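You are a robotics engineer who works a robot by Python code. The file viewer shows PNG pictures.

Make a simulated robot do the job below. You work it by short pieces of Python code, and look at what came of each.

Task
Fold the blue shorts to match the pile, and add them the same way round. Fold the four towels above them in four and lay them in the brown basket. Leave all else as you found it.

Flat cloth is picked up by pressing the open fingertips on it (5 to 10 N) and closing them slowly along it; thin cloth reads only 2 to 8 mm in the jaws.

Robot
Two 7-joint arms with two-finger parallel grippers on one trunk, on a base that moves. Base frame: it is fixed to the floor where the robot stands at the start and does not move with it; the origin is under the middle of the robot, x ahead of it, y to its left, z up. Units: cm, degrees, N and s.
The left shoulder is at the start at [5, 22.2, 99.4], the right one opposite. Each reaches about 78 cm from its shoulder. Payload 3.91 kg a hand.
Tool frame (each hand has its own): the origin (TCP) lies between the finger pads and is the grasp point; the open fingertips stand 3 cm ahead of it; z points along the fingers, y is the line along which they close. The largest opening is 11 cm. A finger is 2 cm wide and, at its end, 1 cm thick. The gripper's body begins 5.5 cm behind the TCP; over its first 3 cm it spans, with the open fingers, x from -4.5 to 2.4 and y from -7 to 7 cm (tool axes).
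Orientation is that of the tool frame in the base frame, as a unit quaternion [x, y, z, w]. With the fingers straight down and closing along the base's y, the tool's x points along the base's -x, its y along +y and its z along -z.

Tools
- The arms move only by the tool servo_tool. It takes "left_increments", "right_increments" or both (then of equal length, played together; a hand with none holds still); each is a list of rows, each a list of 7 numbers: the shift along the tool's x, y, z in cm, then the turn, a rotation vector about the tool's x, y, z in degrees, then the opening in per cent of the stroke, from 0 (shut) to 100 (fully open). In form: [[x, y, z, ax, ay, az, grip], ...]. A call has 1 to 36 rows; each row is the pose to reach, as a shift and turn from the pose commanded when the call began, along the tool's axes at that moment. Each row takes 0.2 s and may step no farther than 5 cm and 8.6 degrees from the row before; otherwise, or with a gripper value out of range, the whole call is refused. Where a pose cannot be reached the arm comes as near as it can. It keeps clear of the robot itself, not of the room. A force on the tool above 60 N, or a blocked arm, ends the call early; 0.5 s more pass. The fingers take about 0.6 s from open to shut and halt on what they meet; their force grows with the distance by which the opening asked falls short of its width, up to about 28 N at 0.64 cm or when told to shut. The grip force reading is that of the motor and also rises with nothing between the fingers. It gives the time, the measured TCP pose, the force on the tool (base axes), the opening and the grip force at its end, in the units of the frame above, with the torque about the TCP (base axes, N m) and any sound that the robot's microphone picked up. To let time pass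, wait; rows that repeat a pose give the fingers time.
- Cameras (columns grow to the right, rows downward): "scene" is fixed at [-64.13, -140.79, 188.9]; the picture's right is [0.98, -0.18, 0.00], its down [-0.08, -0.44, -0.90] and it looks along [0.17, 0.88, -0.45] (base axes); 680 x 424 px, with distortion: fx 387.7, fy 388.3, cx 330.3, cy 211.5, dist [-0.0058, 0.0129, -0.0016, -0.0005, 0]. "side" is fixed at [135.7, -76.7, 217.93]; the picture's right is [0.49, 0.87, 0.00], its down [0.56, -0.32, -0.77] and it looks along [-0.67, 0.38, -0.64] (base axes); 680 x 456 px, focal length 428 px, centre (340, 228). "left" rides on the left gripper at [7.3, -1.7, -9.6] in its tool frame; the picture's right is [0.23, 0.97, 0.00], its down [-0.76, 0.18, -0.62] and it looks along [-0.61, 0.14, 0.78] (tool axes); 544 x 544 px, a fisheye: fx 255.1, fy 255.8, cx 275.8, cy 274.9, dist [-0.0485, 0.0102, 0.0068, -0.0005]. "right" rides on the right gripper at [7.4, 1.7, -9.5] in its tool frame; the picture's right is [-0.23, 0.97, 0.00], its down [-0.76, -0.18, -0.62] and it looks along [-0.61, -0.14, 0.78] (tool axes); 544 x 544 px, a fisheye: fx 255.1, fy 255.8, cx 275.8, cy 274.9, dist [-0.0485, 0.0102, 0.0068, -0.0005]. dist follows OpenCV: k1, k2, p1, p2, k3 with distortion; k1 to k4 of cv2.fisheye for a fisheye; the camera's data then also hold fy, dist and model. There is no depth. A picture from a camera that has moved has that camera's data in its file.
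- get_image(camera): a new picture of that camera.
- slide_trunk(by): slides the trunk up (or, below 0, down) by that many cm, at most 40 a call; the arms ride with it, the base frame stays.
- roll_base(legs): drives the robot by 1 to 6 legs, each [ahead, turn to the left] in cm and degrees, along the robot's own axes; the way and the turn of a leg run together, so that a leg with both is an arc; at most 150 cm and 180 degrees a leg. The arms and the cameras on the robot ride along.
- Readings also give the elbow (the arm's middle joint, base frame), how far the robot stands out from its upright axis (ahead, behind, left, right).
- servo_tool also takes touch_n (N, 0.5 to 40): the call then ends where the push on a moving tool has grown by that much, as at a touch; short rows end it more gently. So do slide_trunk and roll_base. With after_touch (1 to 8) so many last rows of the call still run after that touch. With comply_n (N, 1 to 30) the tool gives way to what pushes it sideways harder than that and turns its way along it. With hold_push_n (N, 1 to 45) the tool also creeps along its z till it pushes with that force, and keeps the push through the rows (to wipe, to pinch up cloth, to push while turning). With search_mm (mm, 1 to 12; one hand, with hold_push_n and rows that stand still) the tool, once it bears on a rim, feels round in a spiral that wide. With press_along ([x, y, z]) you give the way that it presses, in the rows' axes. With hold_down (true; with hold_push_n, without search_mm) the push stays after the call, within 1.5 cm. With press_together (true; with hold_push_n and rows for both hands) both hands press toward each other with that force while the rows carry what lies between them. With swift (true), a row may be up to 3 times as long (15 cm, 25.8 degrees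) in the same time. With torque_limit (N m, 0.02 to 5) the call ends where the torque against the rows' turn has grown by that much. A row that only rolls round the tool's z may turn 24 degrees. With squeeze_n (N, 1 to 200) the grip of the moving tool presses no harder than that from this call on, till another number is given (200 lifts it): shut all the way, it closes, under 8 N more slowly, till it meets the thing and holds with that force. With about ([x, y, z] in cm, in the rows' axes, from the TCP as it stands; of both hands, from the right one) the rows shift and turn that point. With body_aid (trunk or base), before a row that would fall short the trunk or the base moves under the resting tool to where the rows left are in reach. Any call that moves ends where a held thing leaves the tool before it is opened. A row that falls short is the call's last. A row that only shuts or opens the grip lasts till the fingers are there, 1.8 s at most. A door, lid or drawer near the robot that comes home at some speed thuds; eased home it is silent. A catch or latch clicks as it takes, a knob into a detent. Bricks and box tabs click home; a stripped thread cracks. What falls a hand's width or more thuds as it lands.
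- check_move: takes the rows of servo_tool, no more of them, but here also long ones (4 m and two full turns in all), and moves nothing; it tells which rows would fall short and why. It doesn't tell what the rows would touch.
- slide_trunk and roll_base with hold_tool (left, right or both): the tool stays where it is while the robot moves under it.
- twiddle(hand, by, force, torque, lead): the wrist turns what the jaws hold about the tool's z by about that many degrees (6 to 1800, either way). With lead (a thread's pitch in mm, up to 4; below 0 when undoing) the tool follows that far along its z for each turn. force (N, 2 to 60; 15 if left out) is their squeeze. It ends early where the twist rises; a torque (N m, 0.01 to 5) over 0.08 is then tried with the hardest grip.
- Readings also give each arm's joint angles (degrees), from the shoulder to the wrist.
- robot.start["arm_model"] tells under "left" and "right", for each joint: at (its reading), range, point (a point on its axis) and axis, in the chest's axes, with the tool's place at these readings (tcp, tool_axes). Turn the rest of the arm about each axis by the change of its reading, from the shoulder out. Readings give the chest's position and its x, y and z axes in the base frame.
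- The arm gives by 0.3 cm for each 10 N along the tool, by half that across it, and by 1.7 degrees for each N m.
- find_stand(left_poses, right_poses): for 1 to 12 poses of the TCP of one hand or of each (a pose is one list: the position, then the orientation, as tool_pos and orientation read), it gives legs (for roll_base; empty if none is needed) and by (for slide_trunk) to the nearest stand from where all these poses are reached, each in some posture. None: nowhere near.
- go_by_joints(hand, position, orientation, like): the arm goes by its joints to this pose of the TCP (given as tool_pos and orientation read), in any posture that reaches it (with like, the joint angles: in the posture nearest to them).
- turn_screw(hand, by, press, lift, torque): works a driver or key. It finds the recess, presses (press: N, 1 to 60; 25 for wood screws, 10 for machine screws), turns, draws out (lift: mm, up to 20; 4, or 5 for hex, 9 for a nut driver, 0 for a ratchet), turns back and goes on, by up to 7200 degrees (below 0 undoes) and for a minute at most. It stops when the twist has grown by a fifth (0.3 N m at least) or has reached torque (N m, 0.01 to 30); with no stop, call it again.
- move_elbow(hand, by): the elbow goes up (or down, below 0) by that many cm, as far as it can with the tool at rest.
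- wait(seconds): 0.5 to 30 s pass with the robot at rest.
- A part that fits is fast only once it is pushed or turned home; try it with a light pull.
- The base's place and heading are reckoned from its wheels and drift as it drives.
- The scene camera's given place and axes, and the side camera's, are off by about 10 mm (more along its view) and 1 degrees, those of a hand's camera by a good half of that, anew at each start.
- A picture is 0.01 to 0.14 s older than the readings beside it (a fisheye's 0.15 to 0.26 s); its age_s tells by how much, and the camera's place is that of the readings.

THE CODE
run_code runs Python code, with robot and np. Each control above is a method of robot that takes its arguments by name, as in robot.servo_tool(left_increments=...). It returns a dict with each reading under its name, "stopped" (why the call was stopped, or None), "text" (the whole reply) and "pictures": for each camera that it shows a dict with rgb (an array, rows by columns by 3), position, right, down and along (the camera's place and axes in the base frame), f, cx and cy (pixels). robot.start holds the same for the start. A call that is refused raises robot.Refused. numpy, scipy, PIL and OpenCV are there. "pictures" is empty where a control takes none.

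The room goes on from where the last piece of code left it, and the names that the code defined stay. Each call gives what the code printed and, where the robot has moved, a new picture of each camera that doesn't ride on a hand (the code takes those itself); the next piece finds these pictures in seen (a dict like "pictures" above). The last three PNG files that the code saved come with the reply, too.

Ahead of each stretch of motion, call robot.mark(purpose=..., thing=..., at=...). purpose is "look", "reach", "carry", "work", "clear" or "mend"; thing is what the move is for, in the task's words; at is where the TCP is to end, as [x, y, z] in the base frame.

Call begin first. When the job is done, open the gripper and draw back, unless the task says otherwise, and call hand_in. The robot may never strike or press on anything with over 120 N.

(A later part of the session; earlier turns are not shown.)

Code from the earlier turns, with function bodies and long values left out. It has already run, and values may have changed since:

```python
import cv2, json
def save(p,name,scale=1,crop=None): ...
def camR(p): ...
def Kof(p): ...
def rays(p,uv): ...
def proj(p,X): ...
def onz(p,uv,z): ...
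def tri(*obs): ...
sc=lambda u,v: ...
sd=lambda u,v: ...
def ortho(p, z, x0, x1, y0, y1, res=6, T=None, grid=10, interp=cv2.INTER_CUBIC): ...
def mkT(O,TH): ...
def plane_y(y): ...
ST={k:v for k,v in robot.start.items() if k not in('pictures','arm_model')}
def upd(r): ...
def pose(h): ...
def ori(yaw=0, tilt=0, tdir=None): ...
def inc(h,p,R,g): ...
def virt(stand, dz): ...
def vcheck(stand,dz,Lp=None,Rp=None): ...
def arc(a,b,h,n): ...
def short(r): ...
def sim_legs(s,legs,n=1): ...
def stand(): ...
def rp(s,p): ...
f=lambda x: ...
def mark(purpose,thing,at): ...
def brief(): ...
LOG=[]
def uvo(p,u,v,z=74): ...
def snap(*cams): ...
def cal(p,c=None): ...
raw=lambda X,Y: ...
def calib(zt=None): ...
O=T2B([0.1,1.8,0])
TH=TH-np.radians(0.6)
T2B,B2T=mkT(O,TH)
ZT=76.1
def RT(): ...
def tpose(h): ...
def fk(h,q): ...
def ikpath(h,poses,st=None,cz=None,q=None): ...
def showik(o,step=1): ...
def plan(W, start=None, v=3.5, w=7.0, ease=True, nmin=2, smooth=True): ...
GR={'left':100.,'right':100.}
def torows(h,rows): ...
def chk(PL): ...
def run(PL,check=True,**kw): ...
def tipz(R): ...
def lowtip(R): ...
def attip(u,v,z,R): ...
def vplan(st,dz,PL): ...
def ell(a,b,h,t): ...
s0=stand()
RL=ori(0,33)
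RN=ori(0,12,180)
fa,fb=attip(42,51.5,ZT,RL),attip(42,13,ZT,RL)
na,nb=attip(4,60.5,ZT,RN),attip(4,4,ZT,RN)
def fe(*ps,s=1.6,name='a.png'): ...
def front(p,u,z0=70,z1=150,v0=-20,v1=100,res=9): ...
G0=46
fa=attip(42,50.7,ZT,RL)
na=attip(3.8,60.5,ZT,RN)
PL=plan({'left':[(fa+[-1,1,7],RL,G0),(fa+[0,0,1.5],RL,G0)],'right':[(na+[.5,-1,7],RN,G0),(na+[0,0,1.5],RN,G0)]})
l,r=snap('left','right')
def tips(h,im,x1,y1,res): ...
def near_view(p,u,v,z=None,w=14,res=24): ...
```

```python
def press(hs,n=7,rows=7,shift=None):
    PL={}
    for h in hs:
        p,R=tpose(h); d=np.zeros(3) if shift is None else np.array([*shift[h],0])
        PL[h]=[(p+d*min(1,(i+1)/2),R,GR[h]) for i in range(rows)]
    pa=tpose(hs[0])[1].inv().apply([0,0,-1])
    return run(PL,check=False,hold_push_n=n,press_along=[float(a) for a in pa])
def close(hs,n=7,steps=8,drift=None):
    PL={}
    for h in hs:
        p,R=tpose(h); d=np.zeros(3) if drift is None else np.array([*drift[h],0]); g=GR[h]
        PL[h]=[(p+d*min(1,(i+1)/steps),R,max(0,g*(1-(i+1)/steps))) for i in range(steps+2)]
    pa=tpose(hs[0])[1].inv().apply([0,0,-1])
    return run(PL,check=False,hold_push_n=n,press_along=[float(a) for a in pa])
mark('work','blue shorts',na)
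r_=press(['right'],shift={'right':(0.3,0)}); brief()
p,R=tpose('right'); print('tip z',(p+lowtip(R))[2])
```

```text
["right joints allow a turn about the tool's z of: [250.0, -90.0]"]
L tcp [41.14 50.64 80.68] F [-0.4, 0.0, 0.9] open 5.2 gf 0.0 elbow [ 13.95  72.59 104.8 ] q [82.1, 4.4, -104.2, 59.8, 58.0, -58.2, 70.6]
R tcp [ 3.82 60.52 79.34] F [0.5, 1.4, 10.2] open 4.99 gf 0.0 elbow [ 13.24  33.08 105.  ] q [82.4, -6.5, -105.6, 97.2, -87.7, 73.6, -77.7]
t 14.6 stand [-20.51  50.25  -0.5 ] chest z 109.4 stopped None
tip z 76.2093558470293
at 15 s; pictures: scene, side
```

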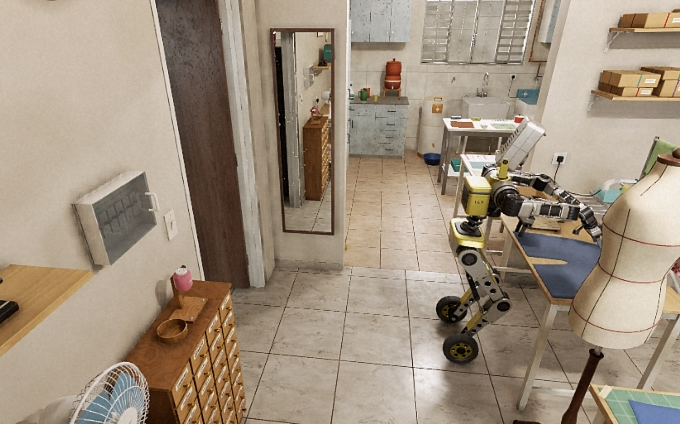

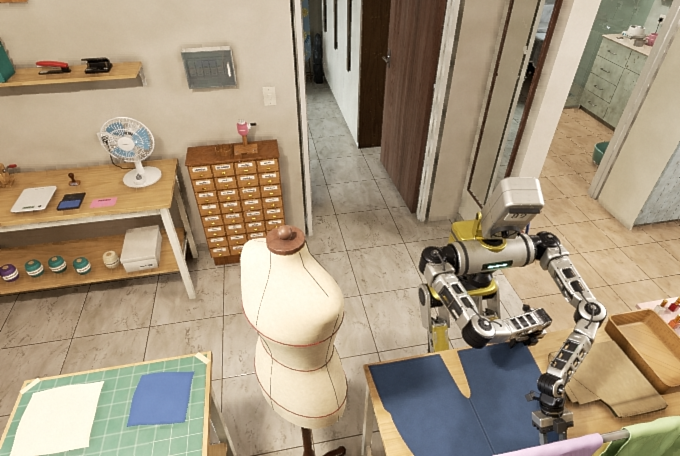

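```python
r_=close(['right'],drift={'right':(0,-2.1)}); brief()
r=snap('right'); save(r['rgb'][::-1,::-1],'a.png',3,(100,180,480,450))
```

```text
["right joints allow a turn about the tool's z of: [250.0, -90.0]"]
L tcp [41.15 50.64 80.69] F [-0.3, 0.0, 0.9] open 5.2 gf 0.0 elbow [ 13.95  72.59 104.8 ] q [82.1, 4.4, -104.2, 59.9, 58.0, -58.2, 70.6]
R tcp [ 3.82 58.53 79.37] F [1.5, 1.6, 7.6] open 0.75 gf 25.5 elbow [ 13.58  31.18 105.2 ] q [83.0, -2.8, -106.1, 101.6, -88.6, 73.0, -77.3]
t 16.8 stand [-20.51  50.25  -0.5 ] chest z 109.39 stopped None
at 17 s; pictures: scene, side, a.png
```

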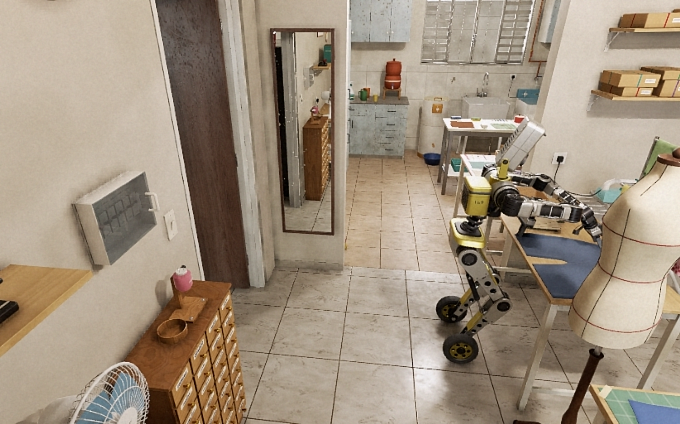

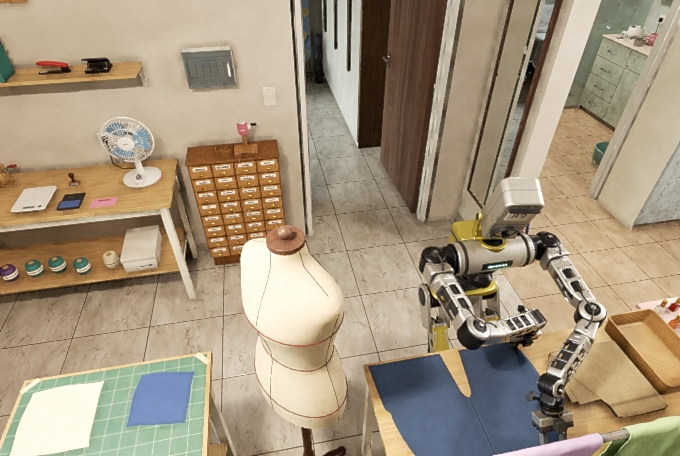

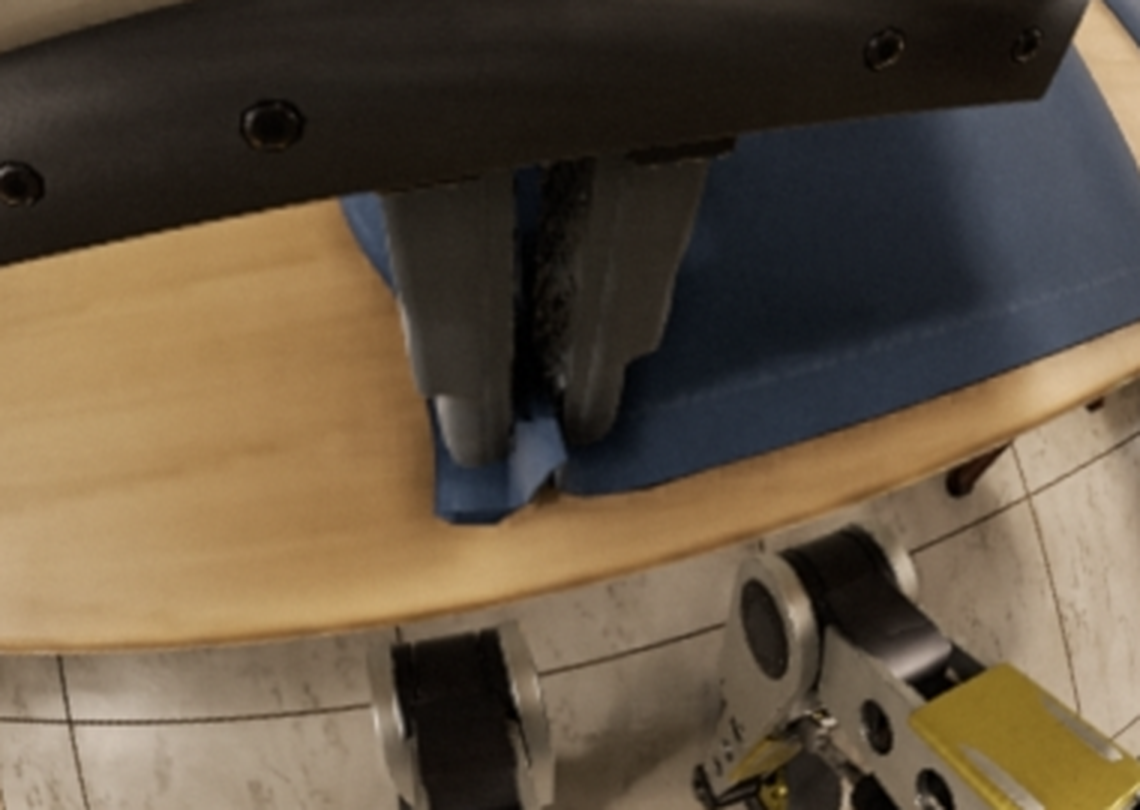

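```python
mark('work','blue shorts',fa)
r_=press(['left'],shift={'left':(0.,-0.3)},rows=7); brief()
p,R=tpose('left'); print('tip z',(p+lowtip(R)))
if ST['left_wrist_force'][2]>4:
    r_=close(['left'],drift={'left':(0,-2.1)}); brief()
l=snap('left'); save(l['rgb'][::-1,::-1],'a.png',3,(100,160,480,450))
```

```text
["left joints allow a turn about the tool's z of: [250.0, -130.0]"]
L tcp [41.13 50.38 79.41] F [-0.7, -1.1, 1.3] open 4.99 gf 0.1 elbow [ 13.8   72.11 104.  ] q [80.6, 3.4, -104.4, 58.0, 57.1, -57.1, 70.7]
R tcp [ 3.82 58.54 79.37] F [1.6, 1.4, 7.4] open 0.75 gf 26.1 elbow [ 13.58  31.18 105.3 ] q [83.1, -2.8, -106.2, 101.6, -88.6, 73.0, -77.3]
t 19.0 stand [-20.51  50.25  -0.5 ] chest z 109.39 stopped None
tip z [41.98 50.37 76.38]
at 19 s; pictures: scene, side, a.png
```

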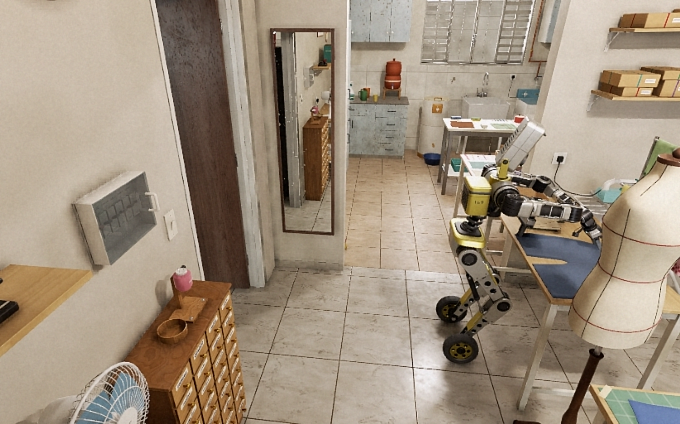

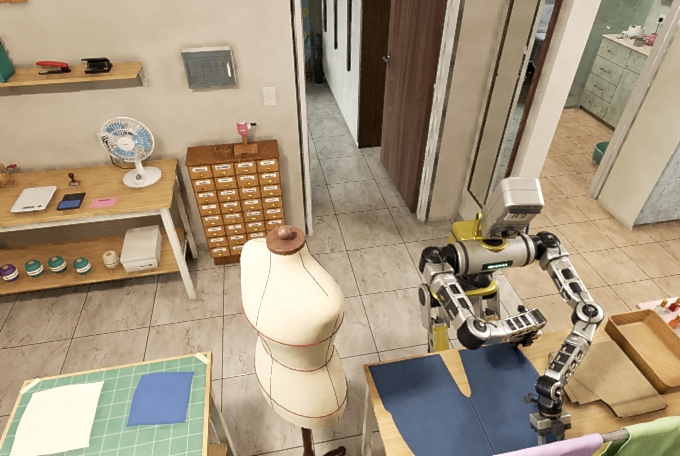

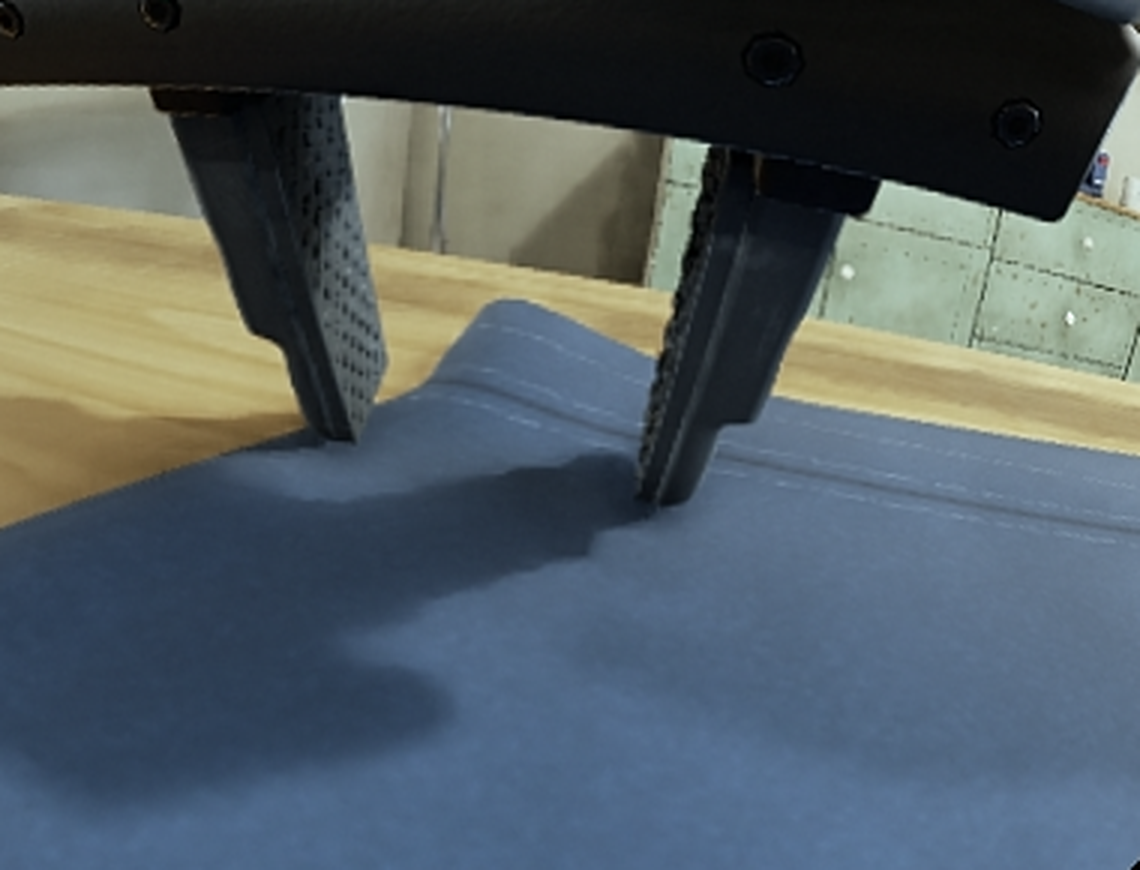

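```python
def close(hs,n=7,steps=8,drift=None,pre=0):
    PL={}
    for h in hs:
        p,R=tpose(h); d=np.zeros(3) if drift is None else np.array([*drift[h],0]); g=GR[h]
        PL[h]=[(p,R,g)]*pre+[(p+d*min(1,(i+1)/steps),R,max(0,g*(1-(i+1)/steps))) for i in range(steps+2)]
    pa=tpose(hs[0])[1].inv().apply([0,0,-1])
    return run(PL,check=False,hold_push_n=n,press_along=[float(a) for a in pa])
r_=close(['left'],drift={'left':(0,-2.1)},pre=4); brief()
l=snap('left'); save(l['rgb'][::-1,::-1],'a.png',3,(100,160,480,450))
```

```text
["left joints allow a turn about the tool's z of: [250.0, -120.0]"]
L tcp [41.12 48.38 79.24] F [-0.6, 3.0, 6.7] open 0.81 gf 12.1 elbow [ 13.66  70.05 103.5 ] q [79.5, -0.6, -103.7, 53.5, 56.7, -57.4, 70.3]
R tcp [ 3.81 58.53 79.37] F [1.9, 1.0, 7.3] open 0.73 gf 26.1 elbow [ 13.58  31.18 105.3 ] q [83.1, -2.8, -106.2, 101.5, -88.6, 73.0, -77.3]
t 22.0 stand [-20.51  50.25  -0.5 ] chest z 109.39 stopped None
at 22 s; pictures: scene, side, a.png
```

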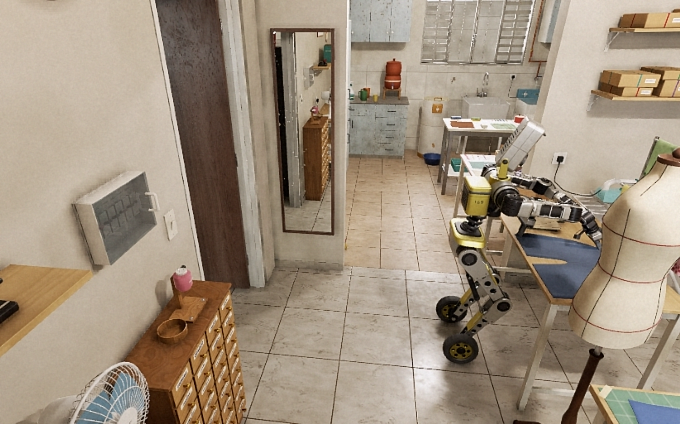

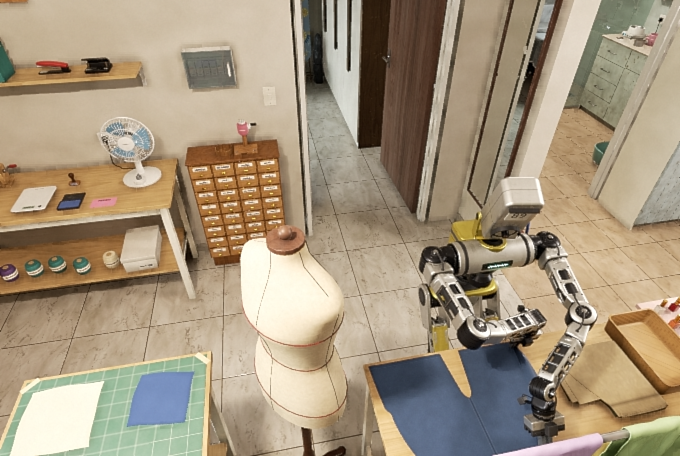

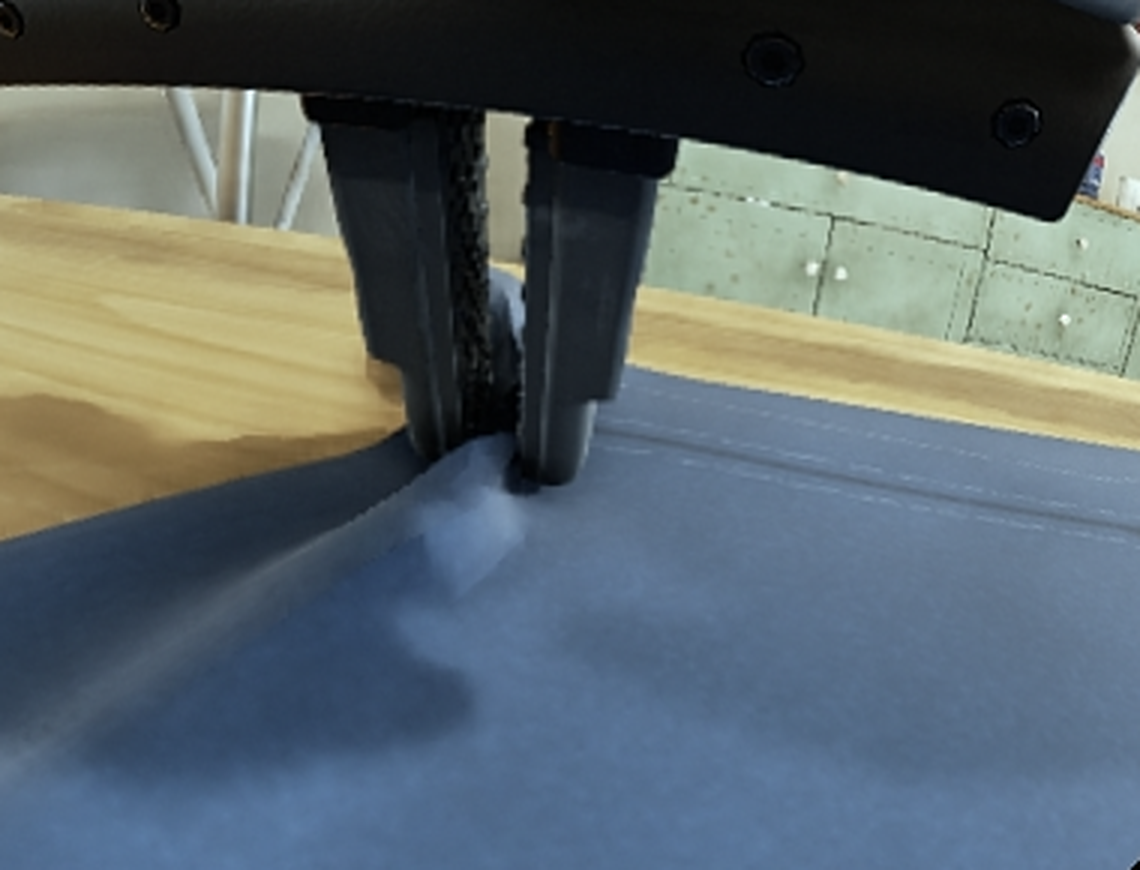

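```python
def tipp(h): p,R=tpose(h); return p+lowtip(R)
FA,FB=np.array([42,48.4,76.3]),np.array([42,17.5,76.9]); NA,NB=np.array([4.1,58.5,76.3]),np.array([4.1,7.5,76.9])
def wp(tip,R,g): return (np.asarray(tip,float)-lowtip(R),R,g)
W={'left':[wp(ell(FA,FB,13,t),RL,0) for t in(18,36,54,70)],'right':[wp(ell(NA,NB,21,t),RN,0) for t in(19,38,58,76)]}
PL=plan(W,v=2.6); print(len(PL['left']))
mark('work','blue shorts',W['left'][-1][0]); run(PL); brief()
l,r=snap('left','right'); fe(l,r)
save(snap('side'),'b.png',4,(340,280,680,456))
```

```text
13
["left joints allow a turn about the tool's z of: [230.0, -120.0]", "right joints allow a turn about the tool's z of: [310.0, -90.0]"]
L tcp [41.16 38.21 91.38] F [0.2, 0.8, -0.4] open 0.75 gf 10.7 elbow [ 11.38  59.53 108.8 ] q [89.3, -21.6, -95.3, 29.4, 67.1, -67.3, 57.3]
R tcp [ 3.84 39.03 99.75] F [-0.5, 1.3, -1.4] open 0.39 gf 27.9 elbow [  7.59  10.27 114.7 ] q [102.1, 39.8, -81.1, 131.6, -59.4, 95.0, -85.6]
t 25.1 stand [-20.51  50.25  -0.5 ] chest z 109.29 stopped None
at 26 s; pictures: scene, side, a.png, b.png
```

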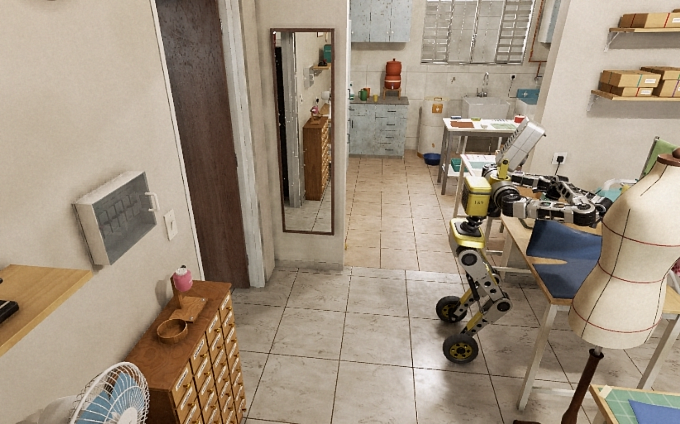

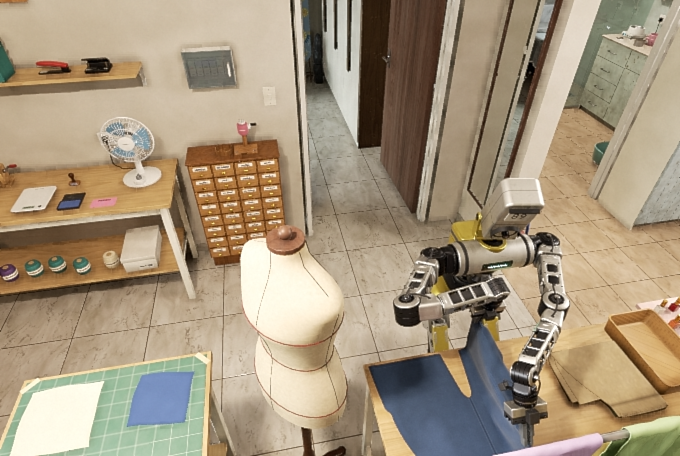

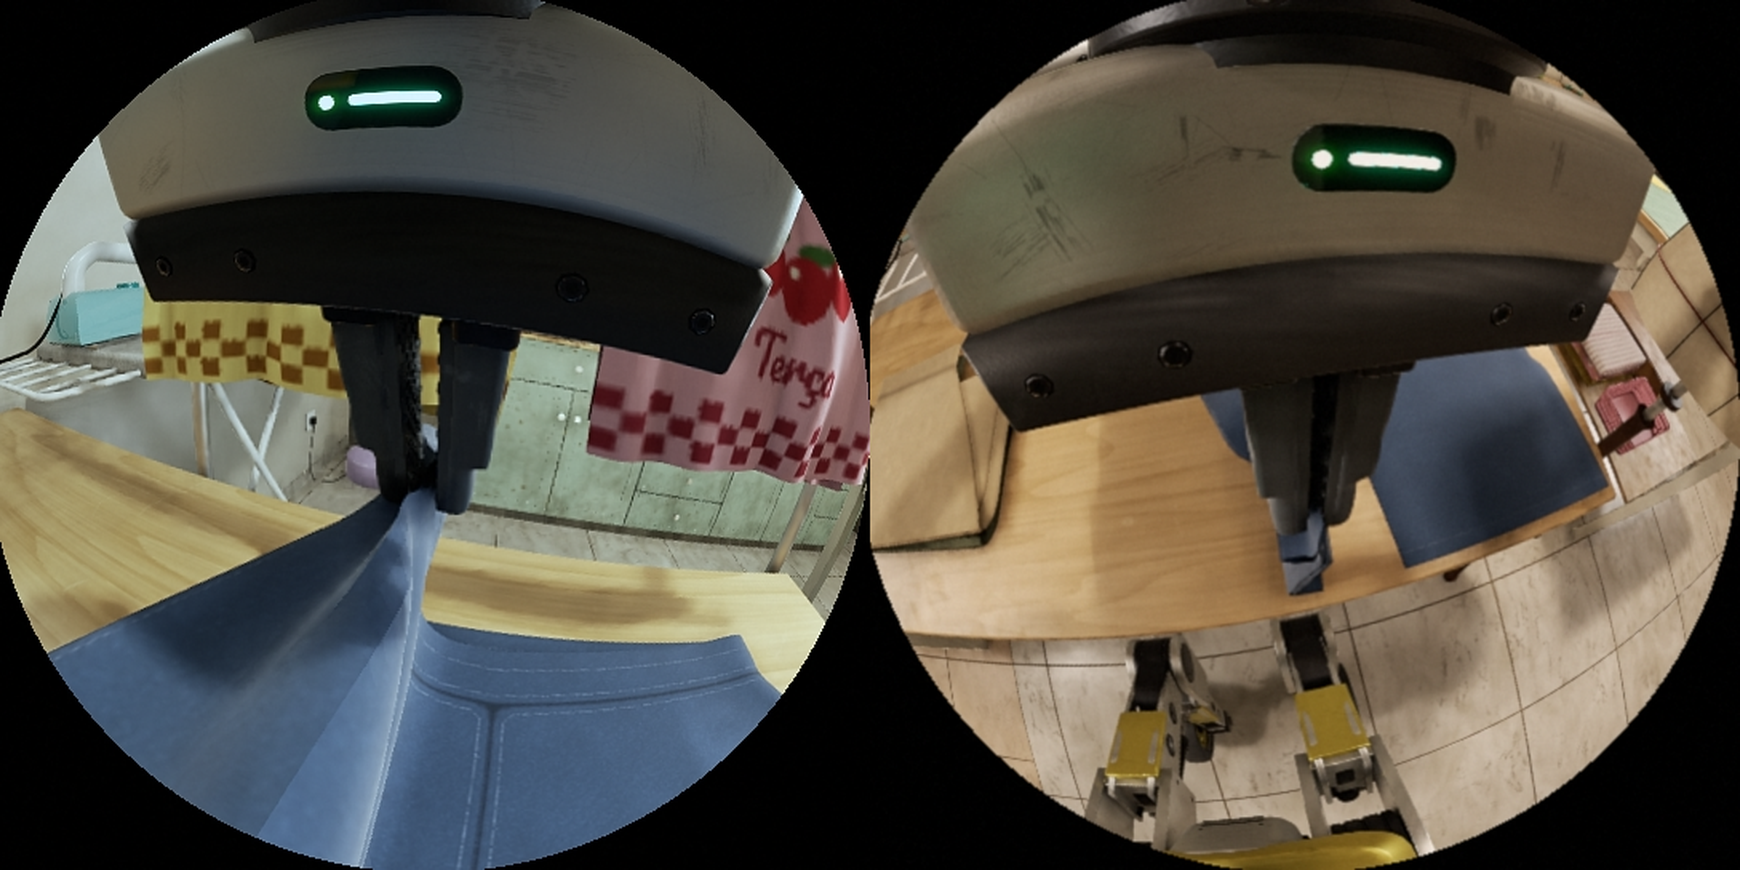

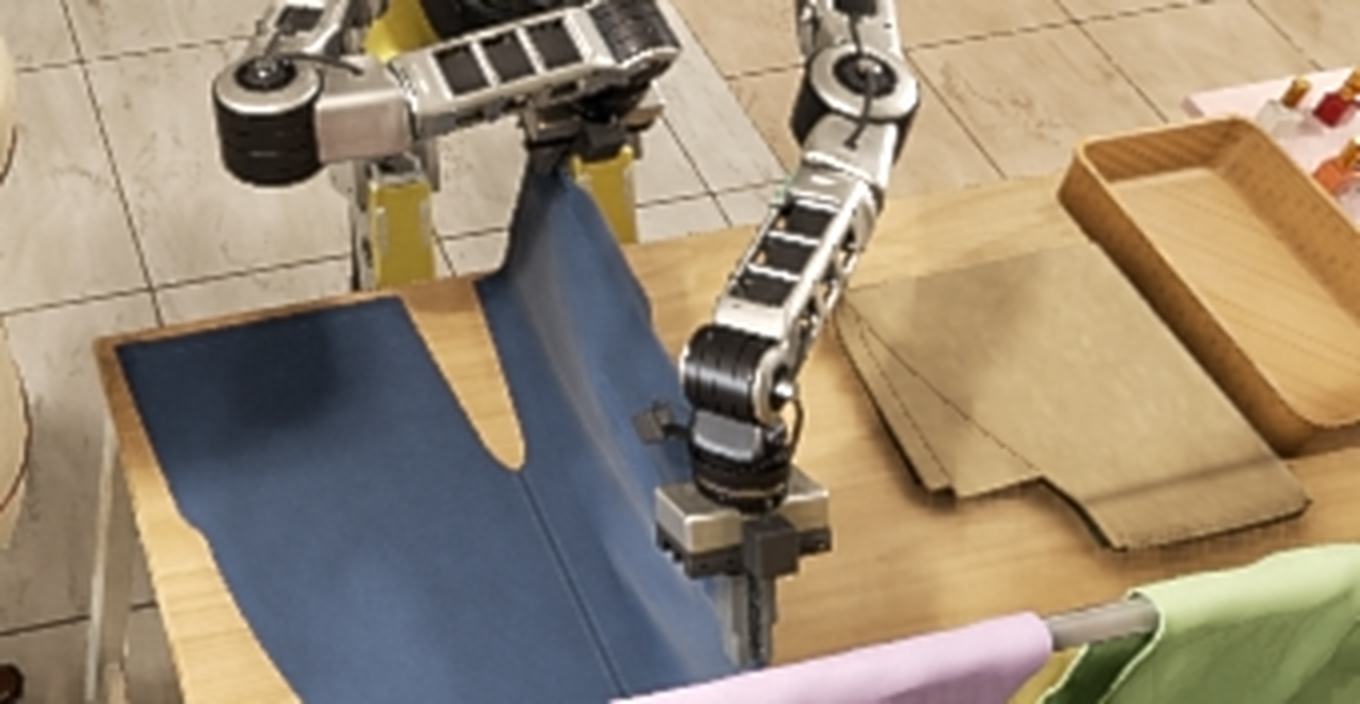

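```python
ph2=(l,r)
leg=[2,-40]; st=sim_legs(stand(),[leg])[-1]
RL2=ori(-15,33,-42); RN2=ori(-10,0)
W={'left':[wp(ell(FA,FB,13,t),RL2,0) for t in(100,130,160,180)],'right':[wp(ell(NA,NB,21,t),RN2,0) for t in(100,130,160,180)]}
q={h:ikpath(h,[tpose(h)],st)[-1]['q'] for h in W}
for h in W: showik(ikpath(h,W[h],st,q=q[h]))
ok=all(ikpath(h,W[h],st,q=q[h])[-1]['err']<.1 for h in W)
if ok:
    mark('work','blue shorts',tpose('left')[0])
    r_=upd(robot.roll_base(legs=[leg],hold_tool='both')); print(r_['text']); brief()
    l,r=snap('left','right'); fe(l,r)
```

```text
[ 94  51 -97  95  68 -62  77] err 0.0 elbow [ 29.  67. 110.] wrist [ 34.  38. 108.]
[ 90  36 -98  80  66 -60  78] err 0.0 elbow [ 29.  59. 109.] wrist [ 34.  31. 106.]
[ 85  26 -99  66  65 -54  77] err 0.0 elbow [ 28.  54. 106.] wrist [ 34.  26. 100.]
[  80   22 -100   59   63  -49   77] err 0.0 elbow [ 27.  52. 104.] wrist [34. 25. 96.]
[ 102   18  -81  115  -74   96 -112] err 0.0 elbow [-13.   5. 116.] wrist [  4.  29. 119.]
[  96   35  -86  112  -83   95 -134] err 0.0 elbow [-20.   1. 112.] wrist [  4.  17. 115.]
[  87   42  -92  104  -93   87 -148] err 0.0 elbow [-23.   0. 108.] wrist [  4.   9. 106.]
[  80   41  -96   99 -100   79 -152] err 0.0 elbow [-23.   1. 105.] wrist [ 4.  8. 99.]
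time: 32.2
left_tool_pos: [111.87, -1.21, 91.35]
left_orientation: [0.175, 0.943, -0.053, 0.277]
left_wrist_force: [-1.1, -1.1, -0.8]
left_wrist_torque: [0.15, -0.22, -0.03]
left_opening: 0.75
left_grasp_force: 10.9
left_joint angles: [96.0, 50.9, -101.7, 101.1, 59.4, -83.4, 94.1]
left_elbow: [110.6, 29.9, 111.1]
right_tool_pos: [77.37, 12.77, 99.68]
right_orientation: [0.179, 0.978, 0.02, -0.107]
right_wrist_force: [1.0, 1.9, -1.2]
right_wrist_torque: [-0.32, -0.01, 0.18]
right_opening: 0.39
right_grasp_force: 27.9
right_joint angles: [101.2, -3.2, -81.7, 102.8, -65.8, 99.6, -111.5]
right_elbow: [59.9, -8.0, 115.4]
trunk travel left (down, up): [-33.5, 14.7]
robot x, y, heading: [59.83, 30.75, -61.1]
stands out: [56.0, 29.0, 51.0, 29.0]
chest position: [59.83, 30.74, 109.33]
chest axes: [[0.4826, -0.8758, 0.0], [0.8758, 0.4826, -0.0002], [0.0002, 0.0, 1.0]]
L tcp [40.81 36.48 91.35] F [-1.1, -1.1, -0.8] open 0.75 gf 10.9 elbow [ 29.43  65.46 111.1 ] q [96.0, 50.9, -101.7, 101.1, 59.4, -83.4, 94.1]
R tcp [ 3.64 38.4  99.68] F [1.0, 1.9, -1.2] open 0.39 gf 27.9 elbow [ -6.07  13.06 115.4 ] q [101.2, -3.2, -81.7, 102.8, -65.8, 99.6, -111.5]
t 32.2 stand [-18.82  49.65 -42.  ] chest z 109.33 stopped None
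at 32 s; pictures: scene, side, a.png
```

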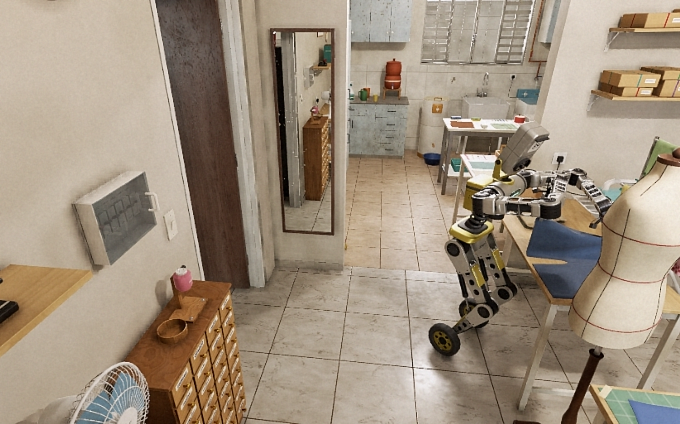

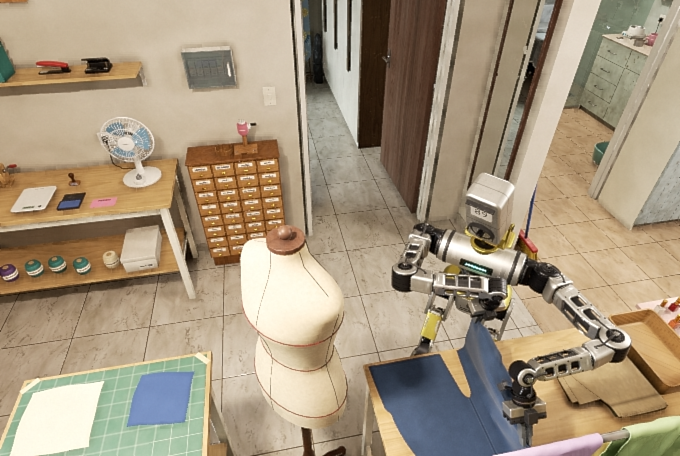

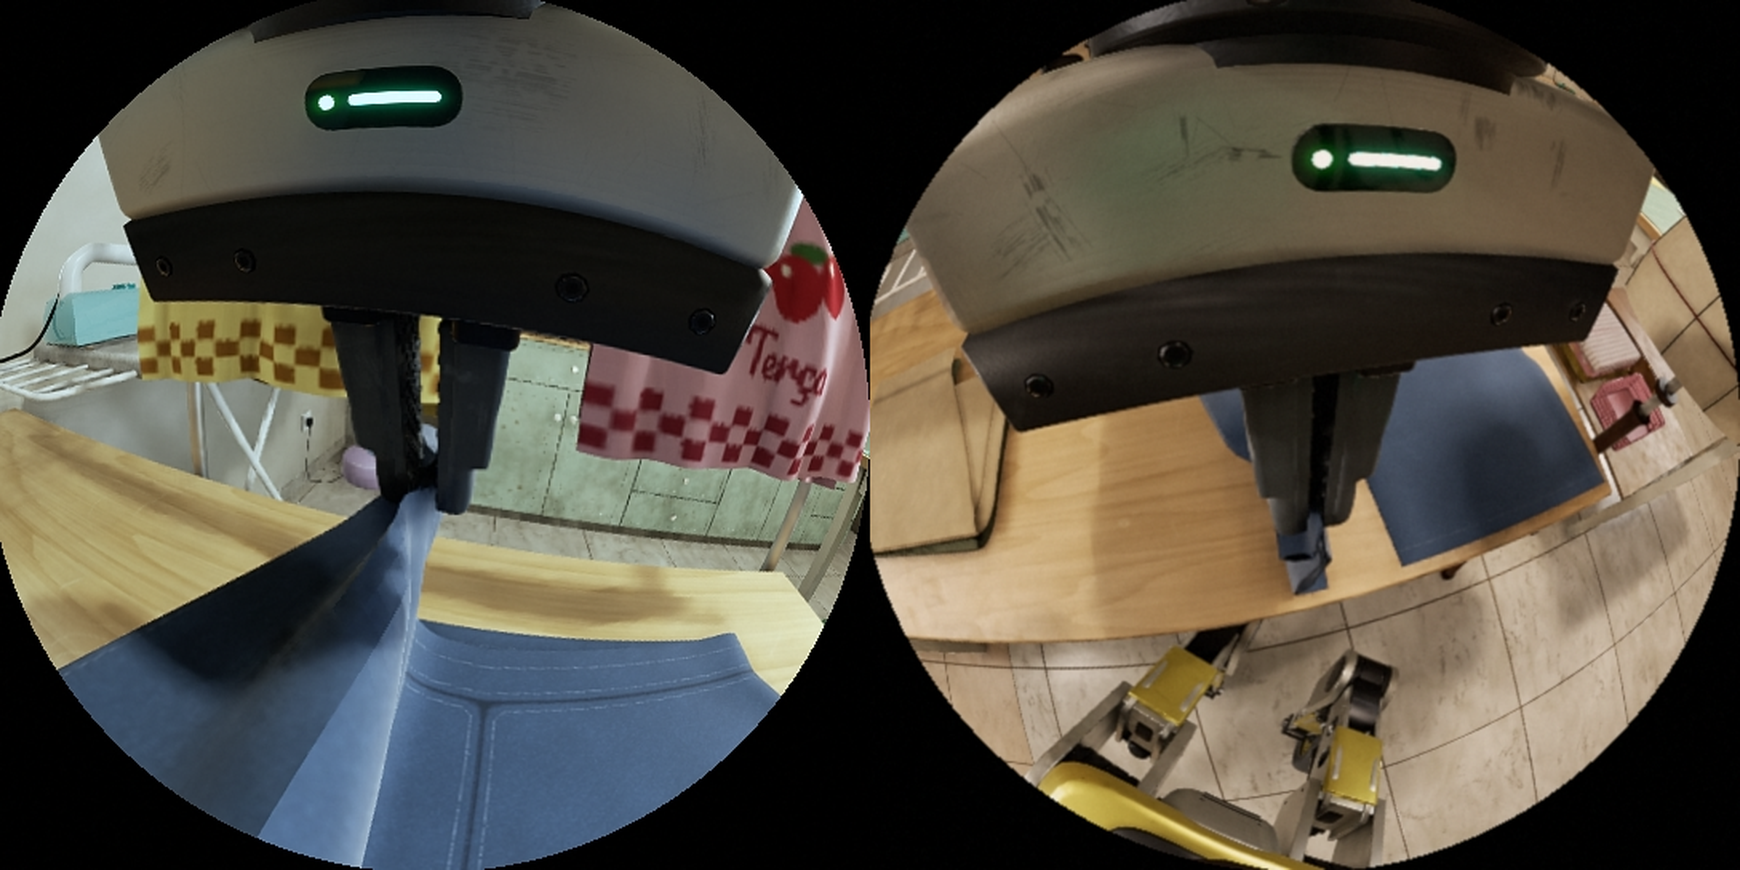

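```python
for p in LOG:
    p.setdefault('T',(O.copy(),TH))
def T_of(p): return mkT(*p['T'])[0]
def vw(p,u0=-3,u1=62,v0=-5,v1=75,res=9,z=None,grid=5): return ortho(cal(p),ZT if z is None else z,u0,u1,v0,v1,res=res,T=T_of(p) if 'T' in p else T2B,grid=grid)
save(np.vstack([np.hstack([vw(ph2[0],30,62,v0=-4,v1=42,res=16,grid=2),vw(l,30,62,v0=-4,v1=42,res=16,grid=2)]),np.hstack([vw(ph2[1],-4,30,v0=-4,v1=42,res=16,grid=2),vw(r,-4,30,v0=-4,v1=42,res=16,grid=2)])]),'a.png')
```

```text
at 32 s; pictures: a.png
```

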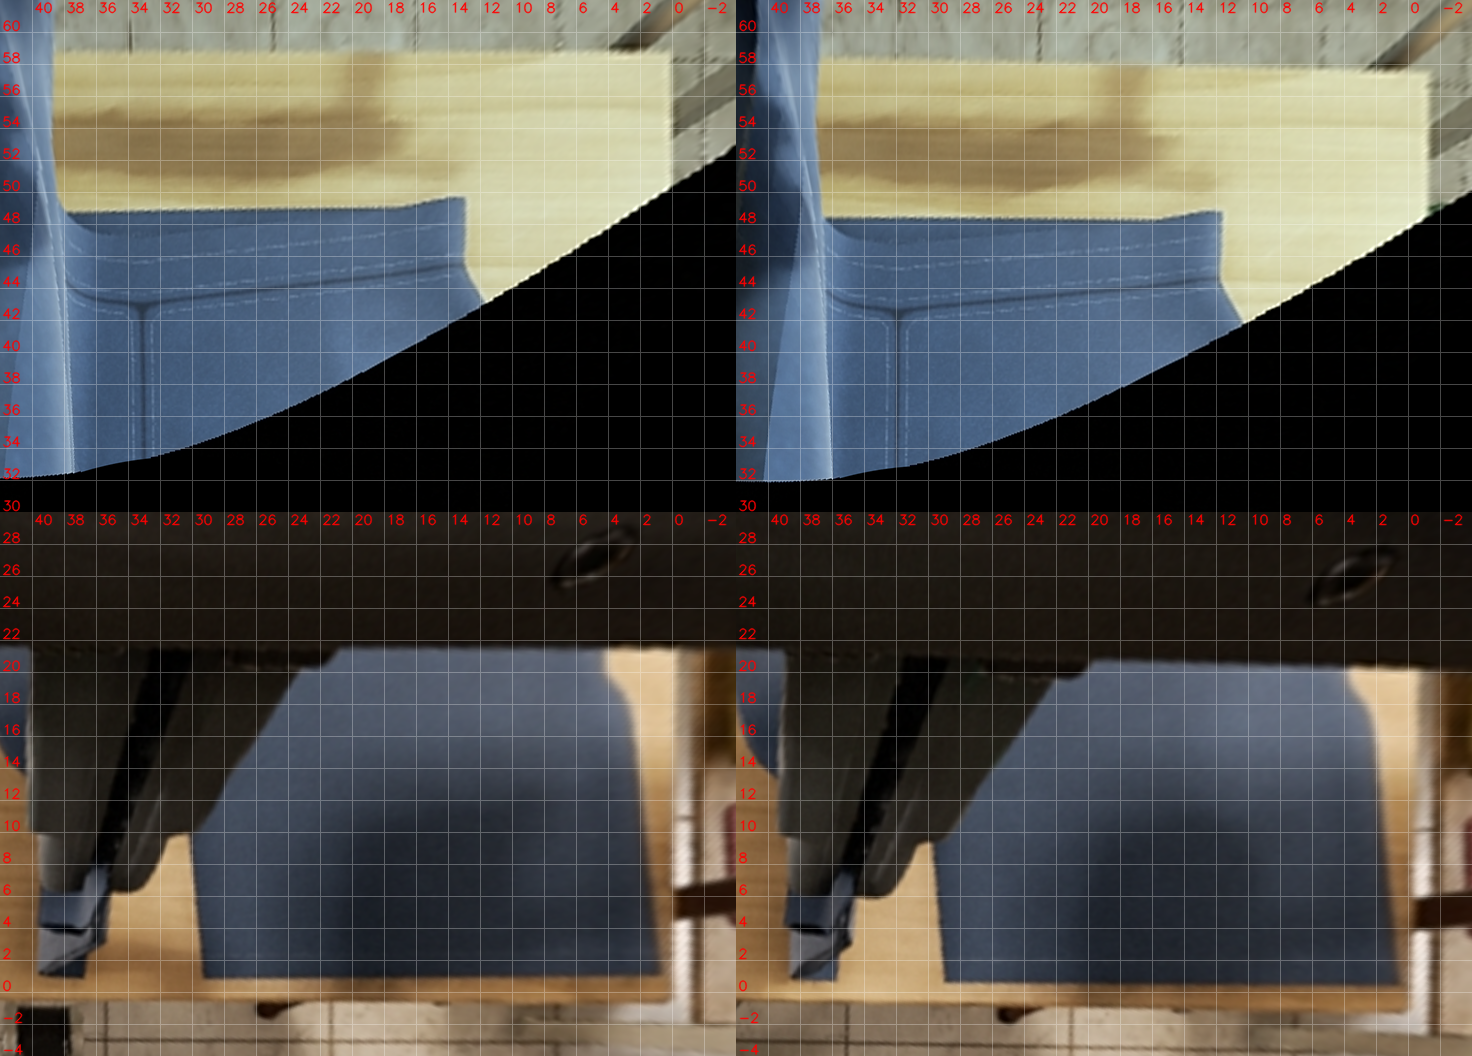

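```python
def refit(true,seen):
    # features whose true table coords are `true` appear at `seen` in the present frame
    global O,TH,T2B,B2T
    A=np.array(true,float); B=T2B(np.c_[np.array(seen,float),np.zeros(len(seen))])[:,:2]
    a=A-A.mean(0); b=B-B.mean(0)
    th=np.arctan2((a[:,0]*b[:,1]-a[:,1]*b[:,0]).sum(),(a*b).sum()); M=np.array([[np.cos(th),-np.sin(th)],[np.sin(th),np.cos(th)]])
    o=B.mean(0)-M@A.mean(0); print('dTH',np.degrees(th-TH),'res',np.abs(A@M.T+o-B).max())
    O=np.array([*o,0]); TH=th; T2B,B2T=mkT(O,TH)
    for p in LOG:
        if p['t']==ST['time']: p['T']=(O.copy(),TH)
def snap(*cams):
    o=[robot.get_image(camera=c)['pictures'][c] for c in cams]
    for c,p in zip(cams,o):
        p['cam']=c; p['t']=ST['time']; p['T']=(O.copy(),TH); LOG.append(p)
        if c in('left','right'): p['tool']=pose(c); p['open']=ST[c+'_opening']
    return o if len(o)>1 else o[0]
refit([(42.8,33.1),(58.6,.1),(.9,29.3),(1.1,.7)],[(42.4,31.9),(57.4,-1.3),(.7,28.9),(.3,.4)]); brief()
FB=np.array([42,17.0,76.9]); NB=np.array([4.1,7.0,76.9])
RLm=ori(-8,33,-22); RNm=ori(-5,6,180)
W={'left':[wp(ell(FA,FB,14,95),RLm,0)]+[wp(ell(FA,FB,13,t),RL2,0) for t in(120,145,165)],'right':[wp(ell(NA,NB,22,97),RNm,0)]+[wp(ell(NA,NB,21,t),RN2,0) for t in(121,147,168)]}
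PL=plan(W,v=2.6); print(len(PL['left']))
mark('work','blue shorts',W['left'][-1][0]); run(PL); brief()
l,r=snap('left','right'); fe(l,r)
def sideview(name='b.png'): 
    p=snap('side'); save(p,name,4,(340,280,680,456)); return p
sv=sideview()
```

```text
dTH -1.1373974764134591 res 0.1955773050780607
L tcp [41.03 37.61 91.35] F [-1.1, -1.1, -0.8] open 0.75 gf 10.9 elbow [ 29.08  66.36 111.1 ] q [96.0, 50.9, -101.7, 101.1, 59.4, -83.4, 94.1]
R tcp [ 3.83 38.79 99.68] F [1.0, 1.9, -1.2] open 0.39 gf 27.9 elbow [ -5.38  13.26 115.4 ] q [101.2, -3.2, -81.7, 102.8, -65.8, 99.6, -111.5]
t 32.2 stand [-18.85  49.59 -40.86] chest z 109.33 stopped None
16
["left joints allow a turn about the tool's z of: [250.0, -100.0]", "right joints allow a turn about the tool's z of: [320.0, -20.0]"]
L tcp [41.54 18.46 83.22] F [-0.1, -0.1, 1.1] open 0.73 gf 10.7 elbow [ 27.17  52.76 105.2 ] q [82.6, 24.1, -97.2, 63.1, 63.3, -53.9, 76.3]
R tcp [ 4.02  7.49 84.32] F [-0.2, 1.6, -0.4] open 0.39 gf 27.8 elbow [-23.64   0.35 107.5 ] q [86.6, 41.3, -96.3, 100.4, -94.3, 82.0, -151.4]
t 35.8 stand [-18.85  49.59 -40.86] chest z 109.08 stopped None
at 36 s; pictures: scene, side, a.png, b.png
```

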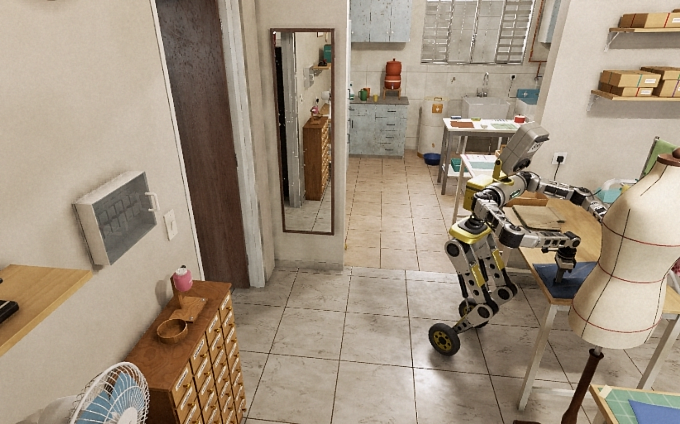

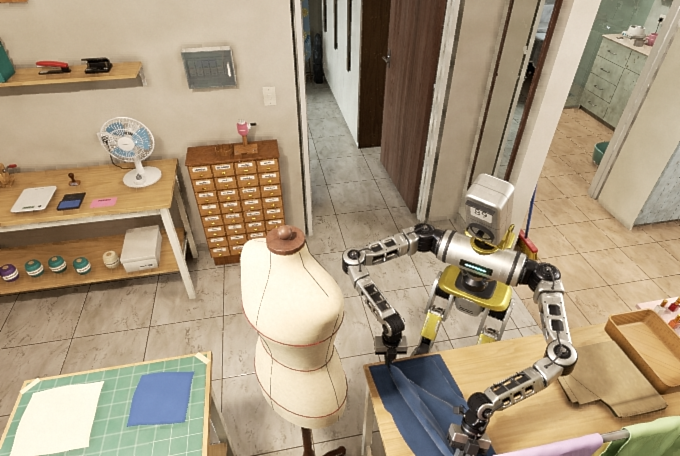

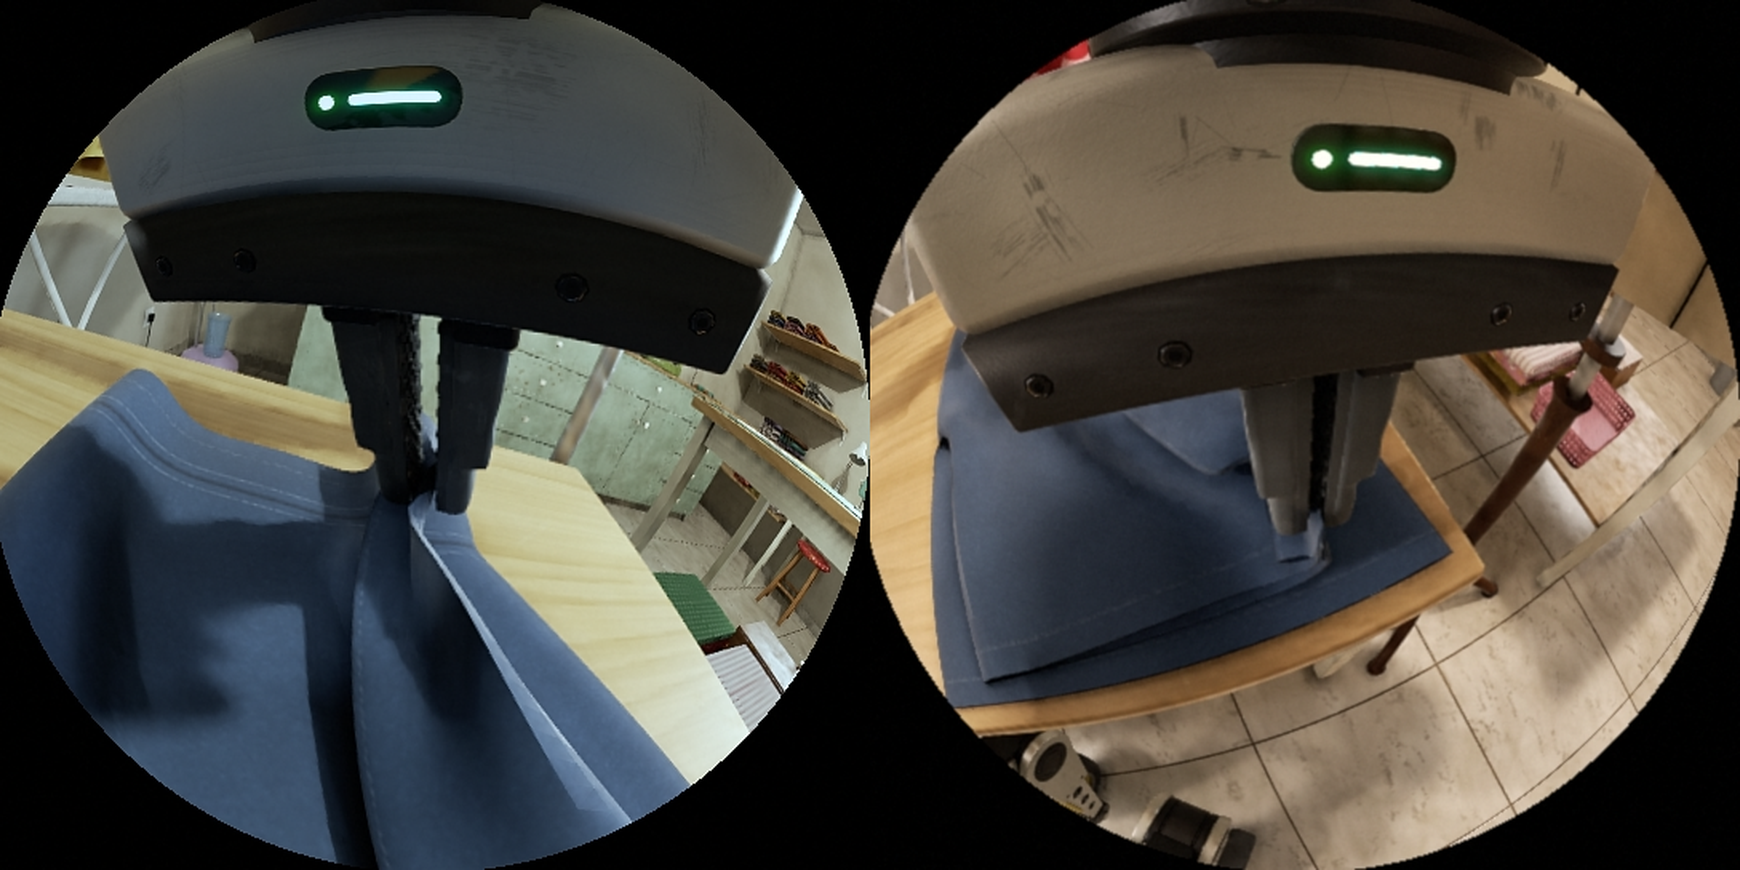

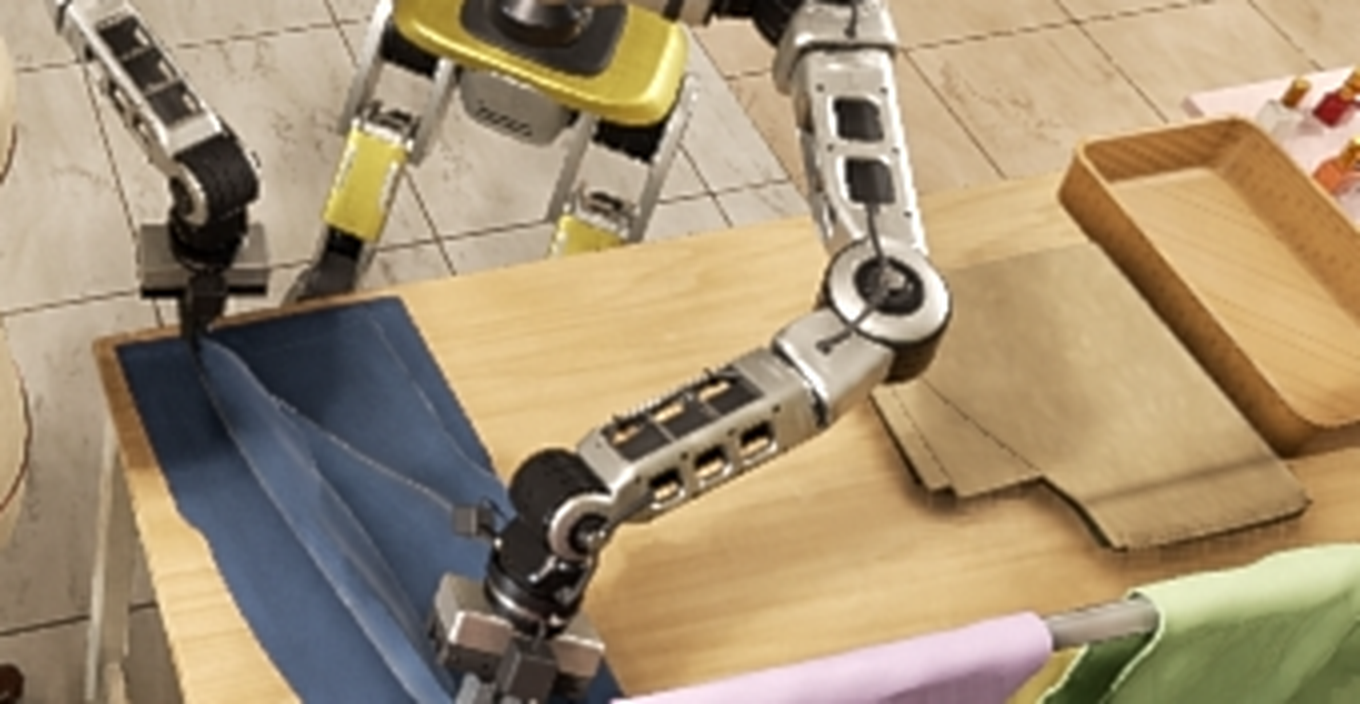

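```python
def enh(im,g=.75): return (255*(im/255.)**g).astype(np.uint8)
save(np.hstack([enh(vw(l,20,56,v0=-2,v1=40,res=18,grid=2,z=76.6)),enh(vw(r,-4,32,v0=-2,v1=40,res=18,grid=2,z=76.6),.6)]),'a.png')
```

```text
at 36 s; pictures: a.png
```

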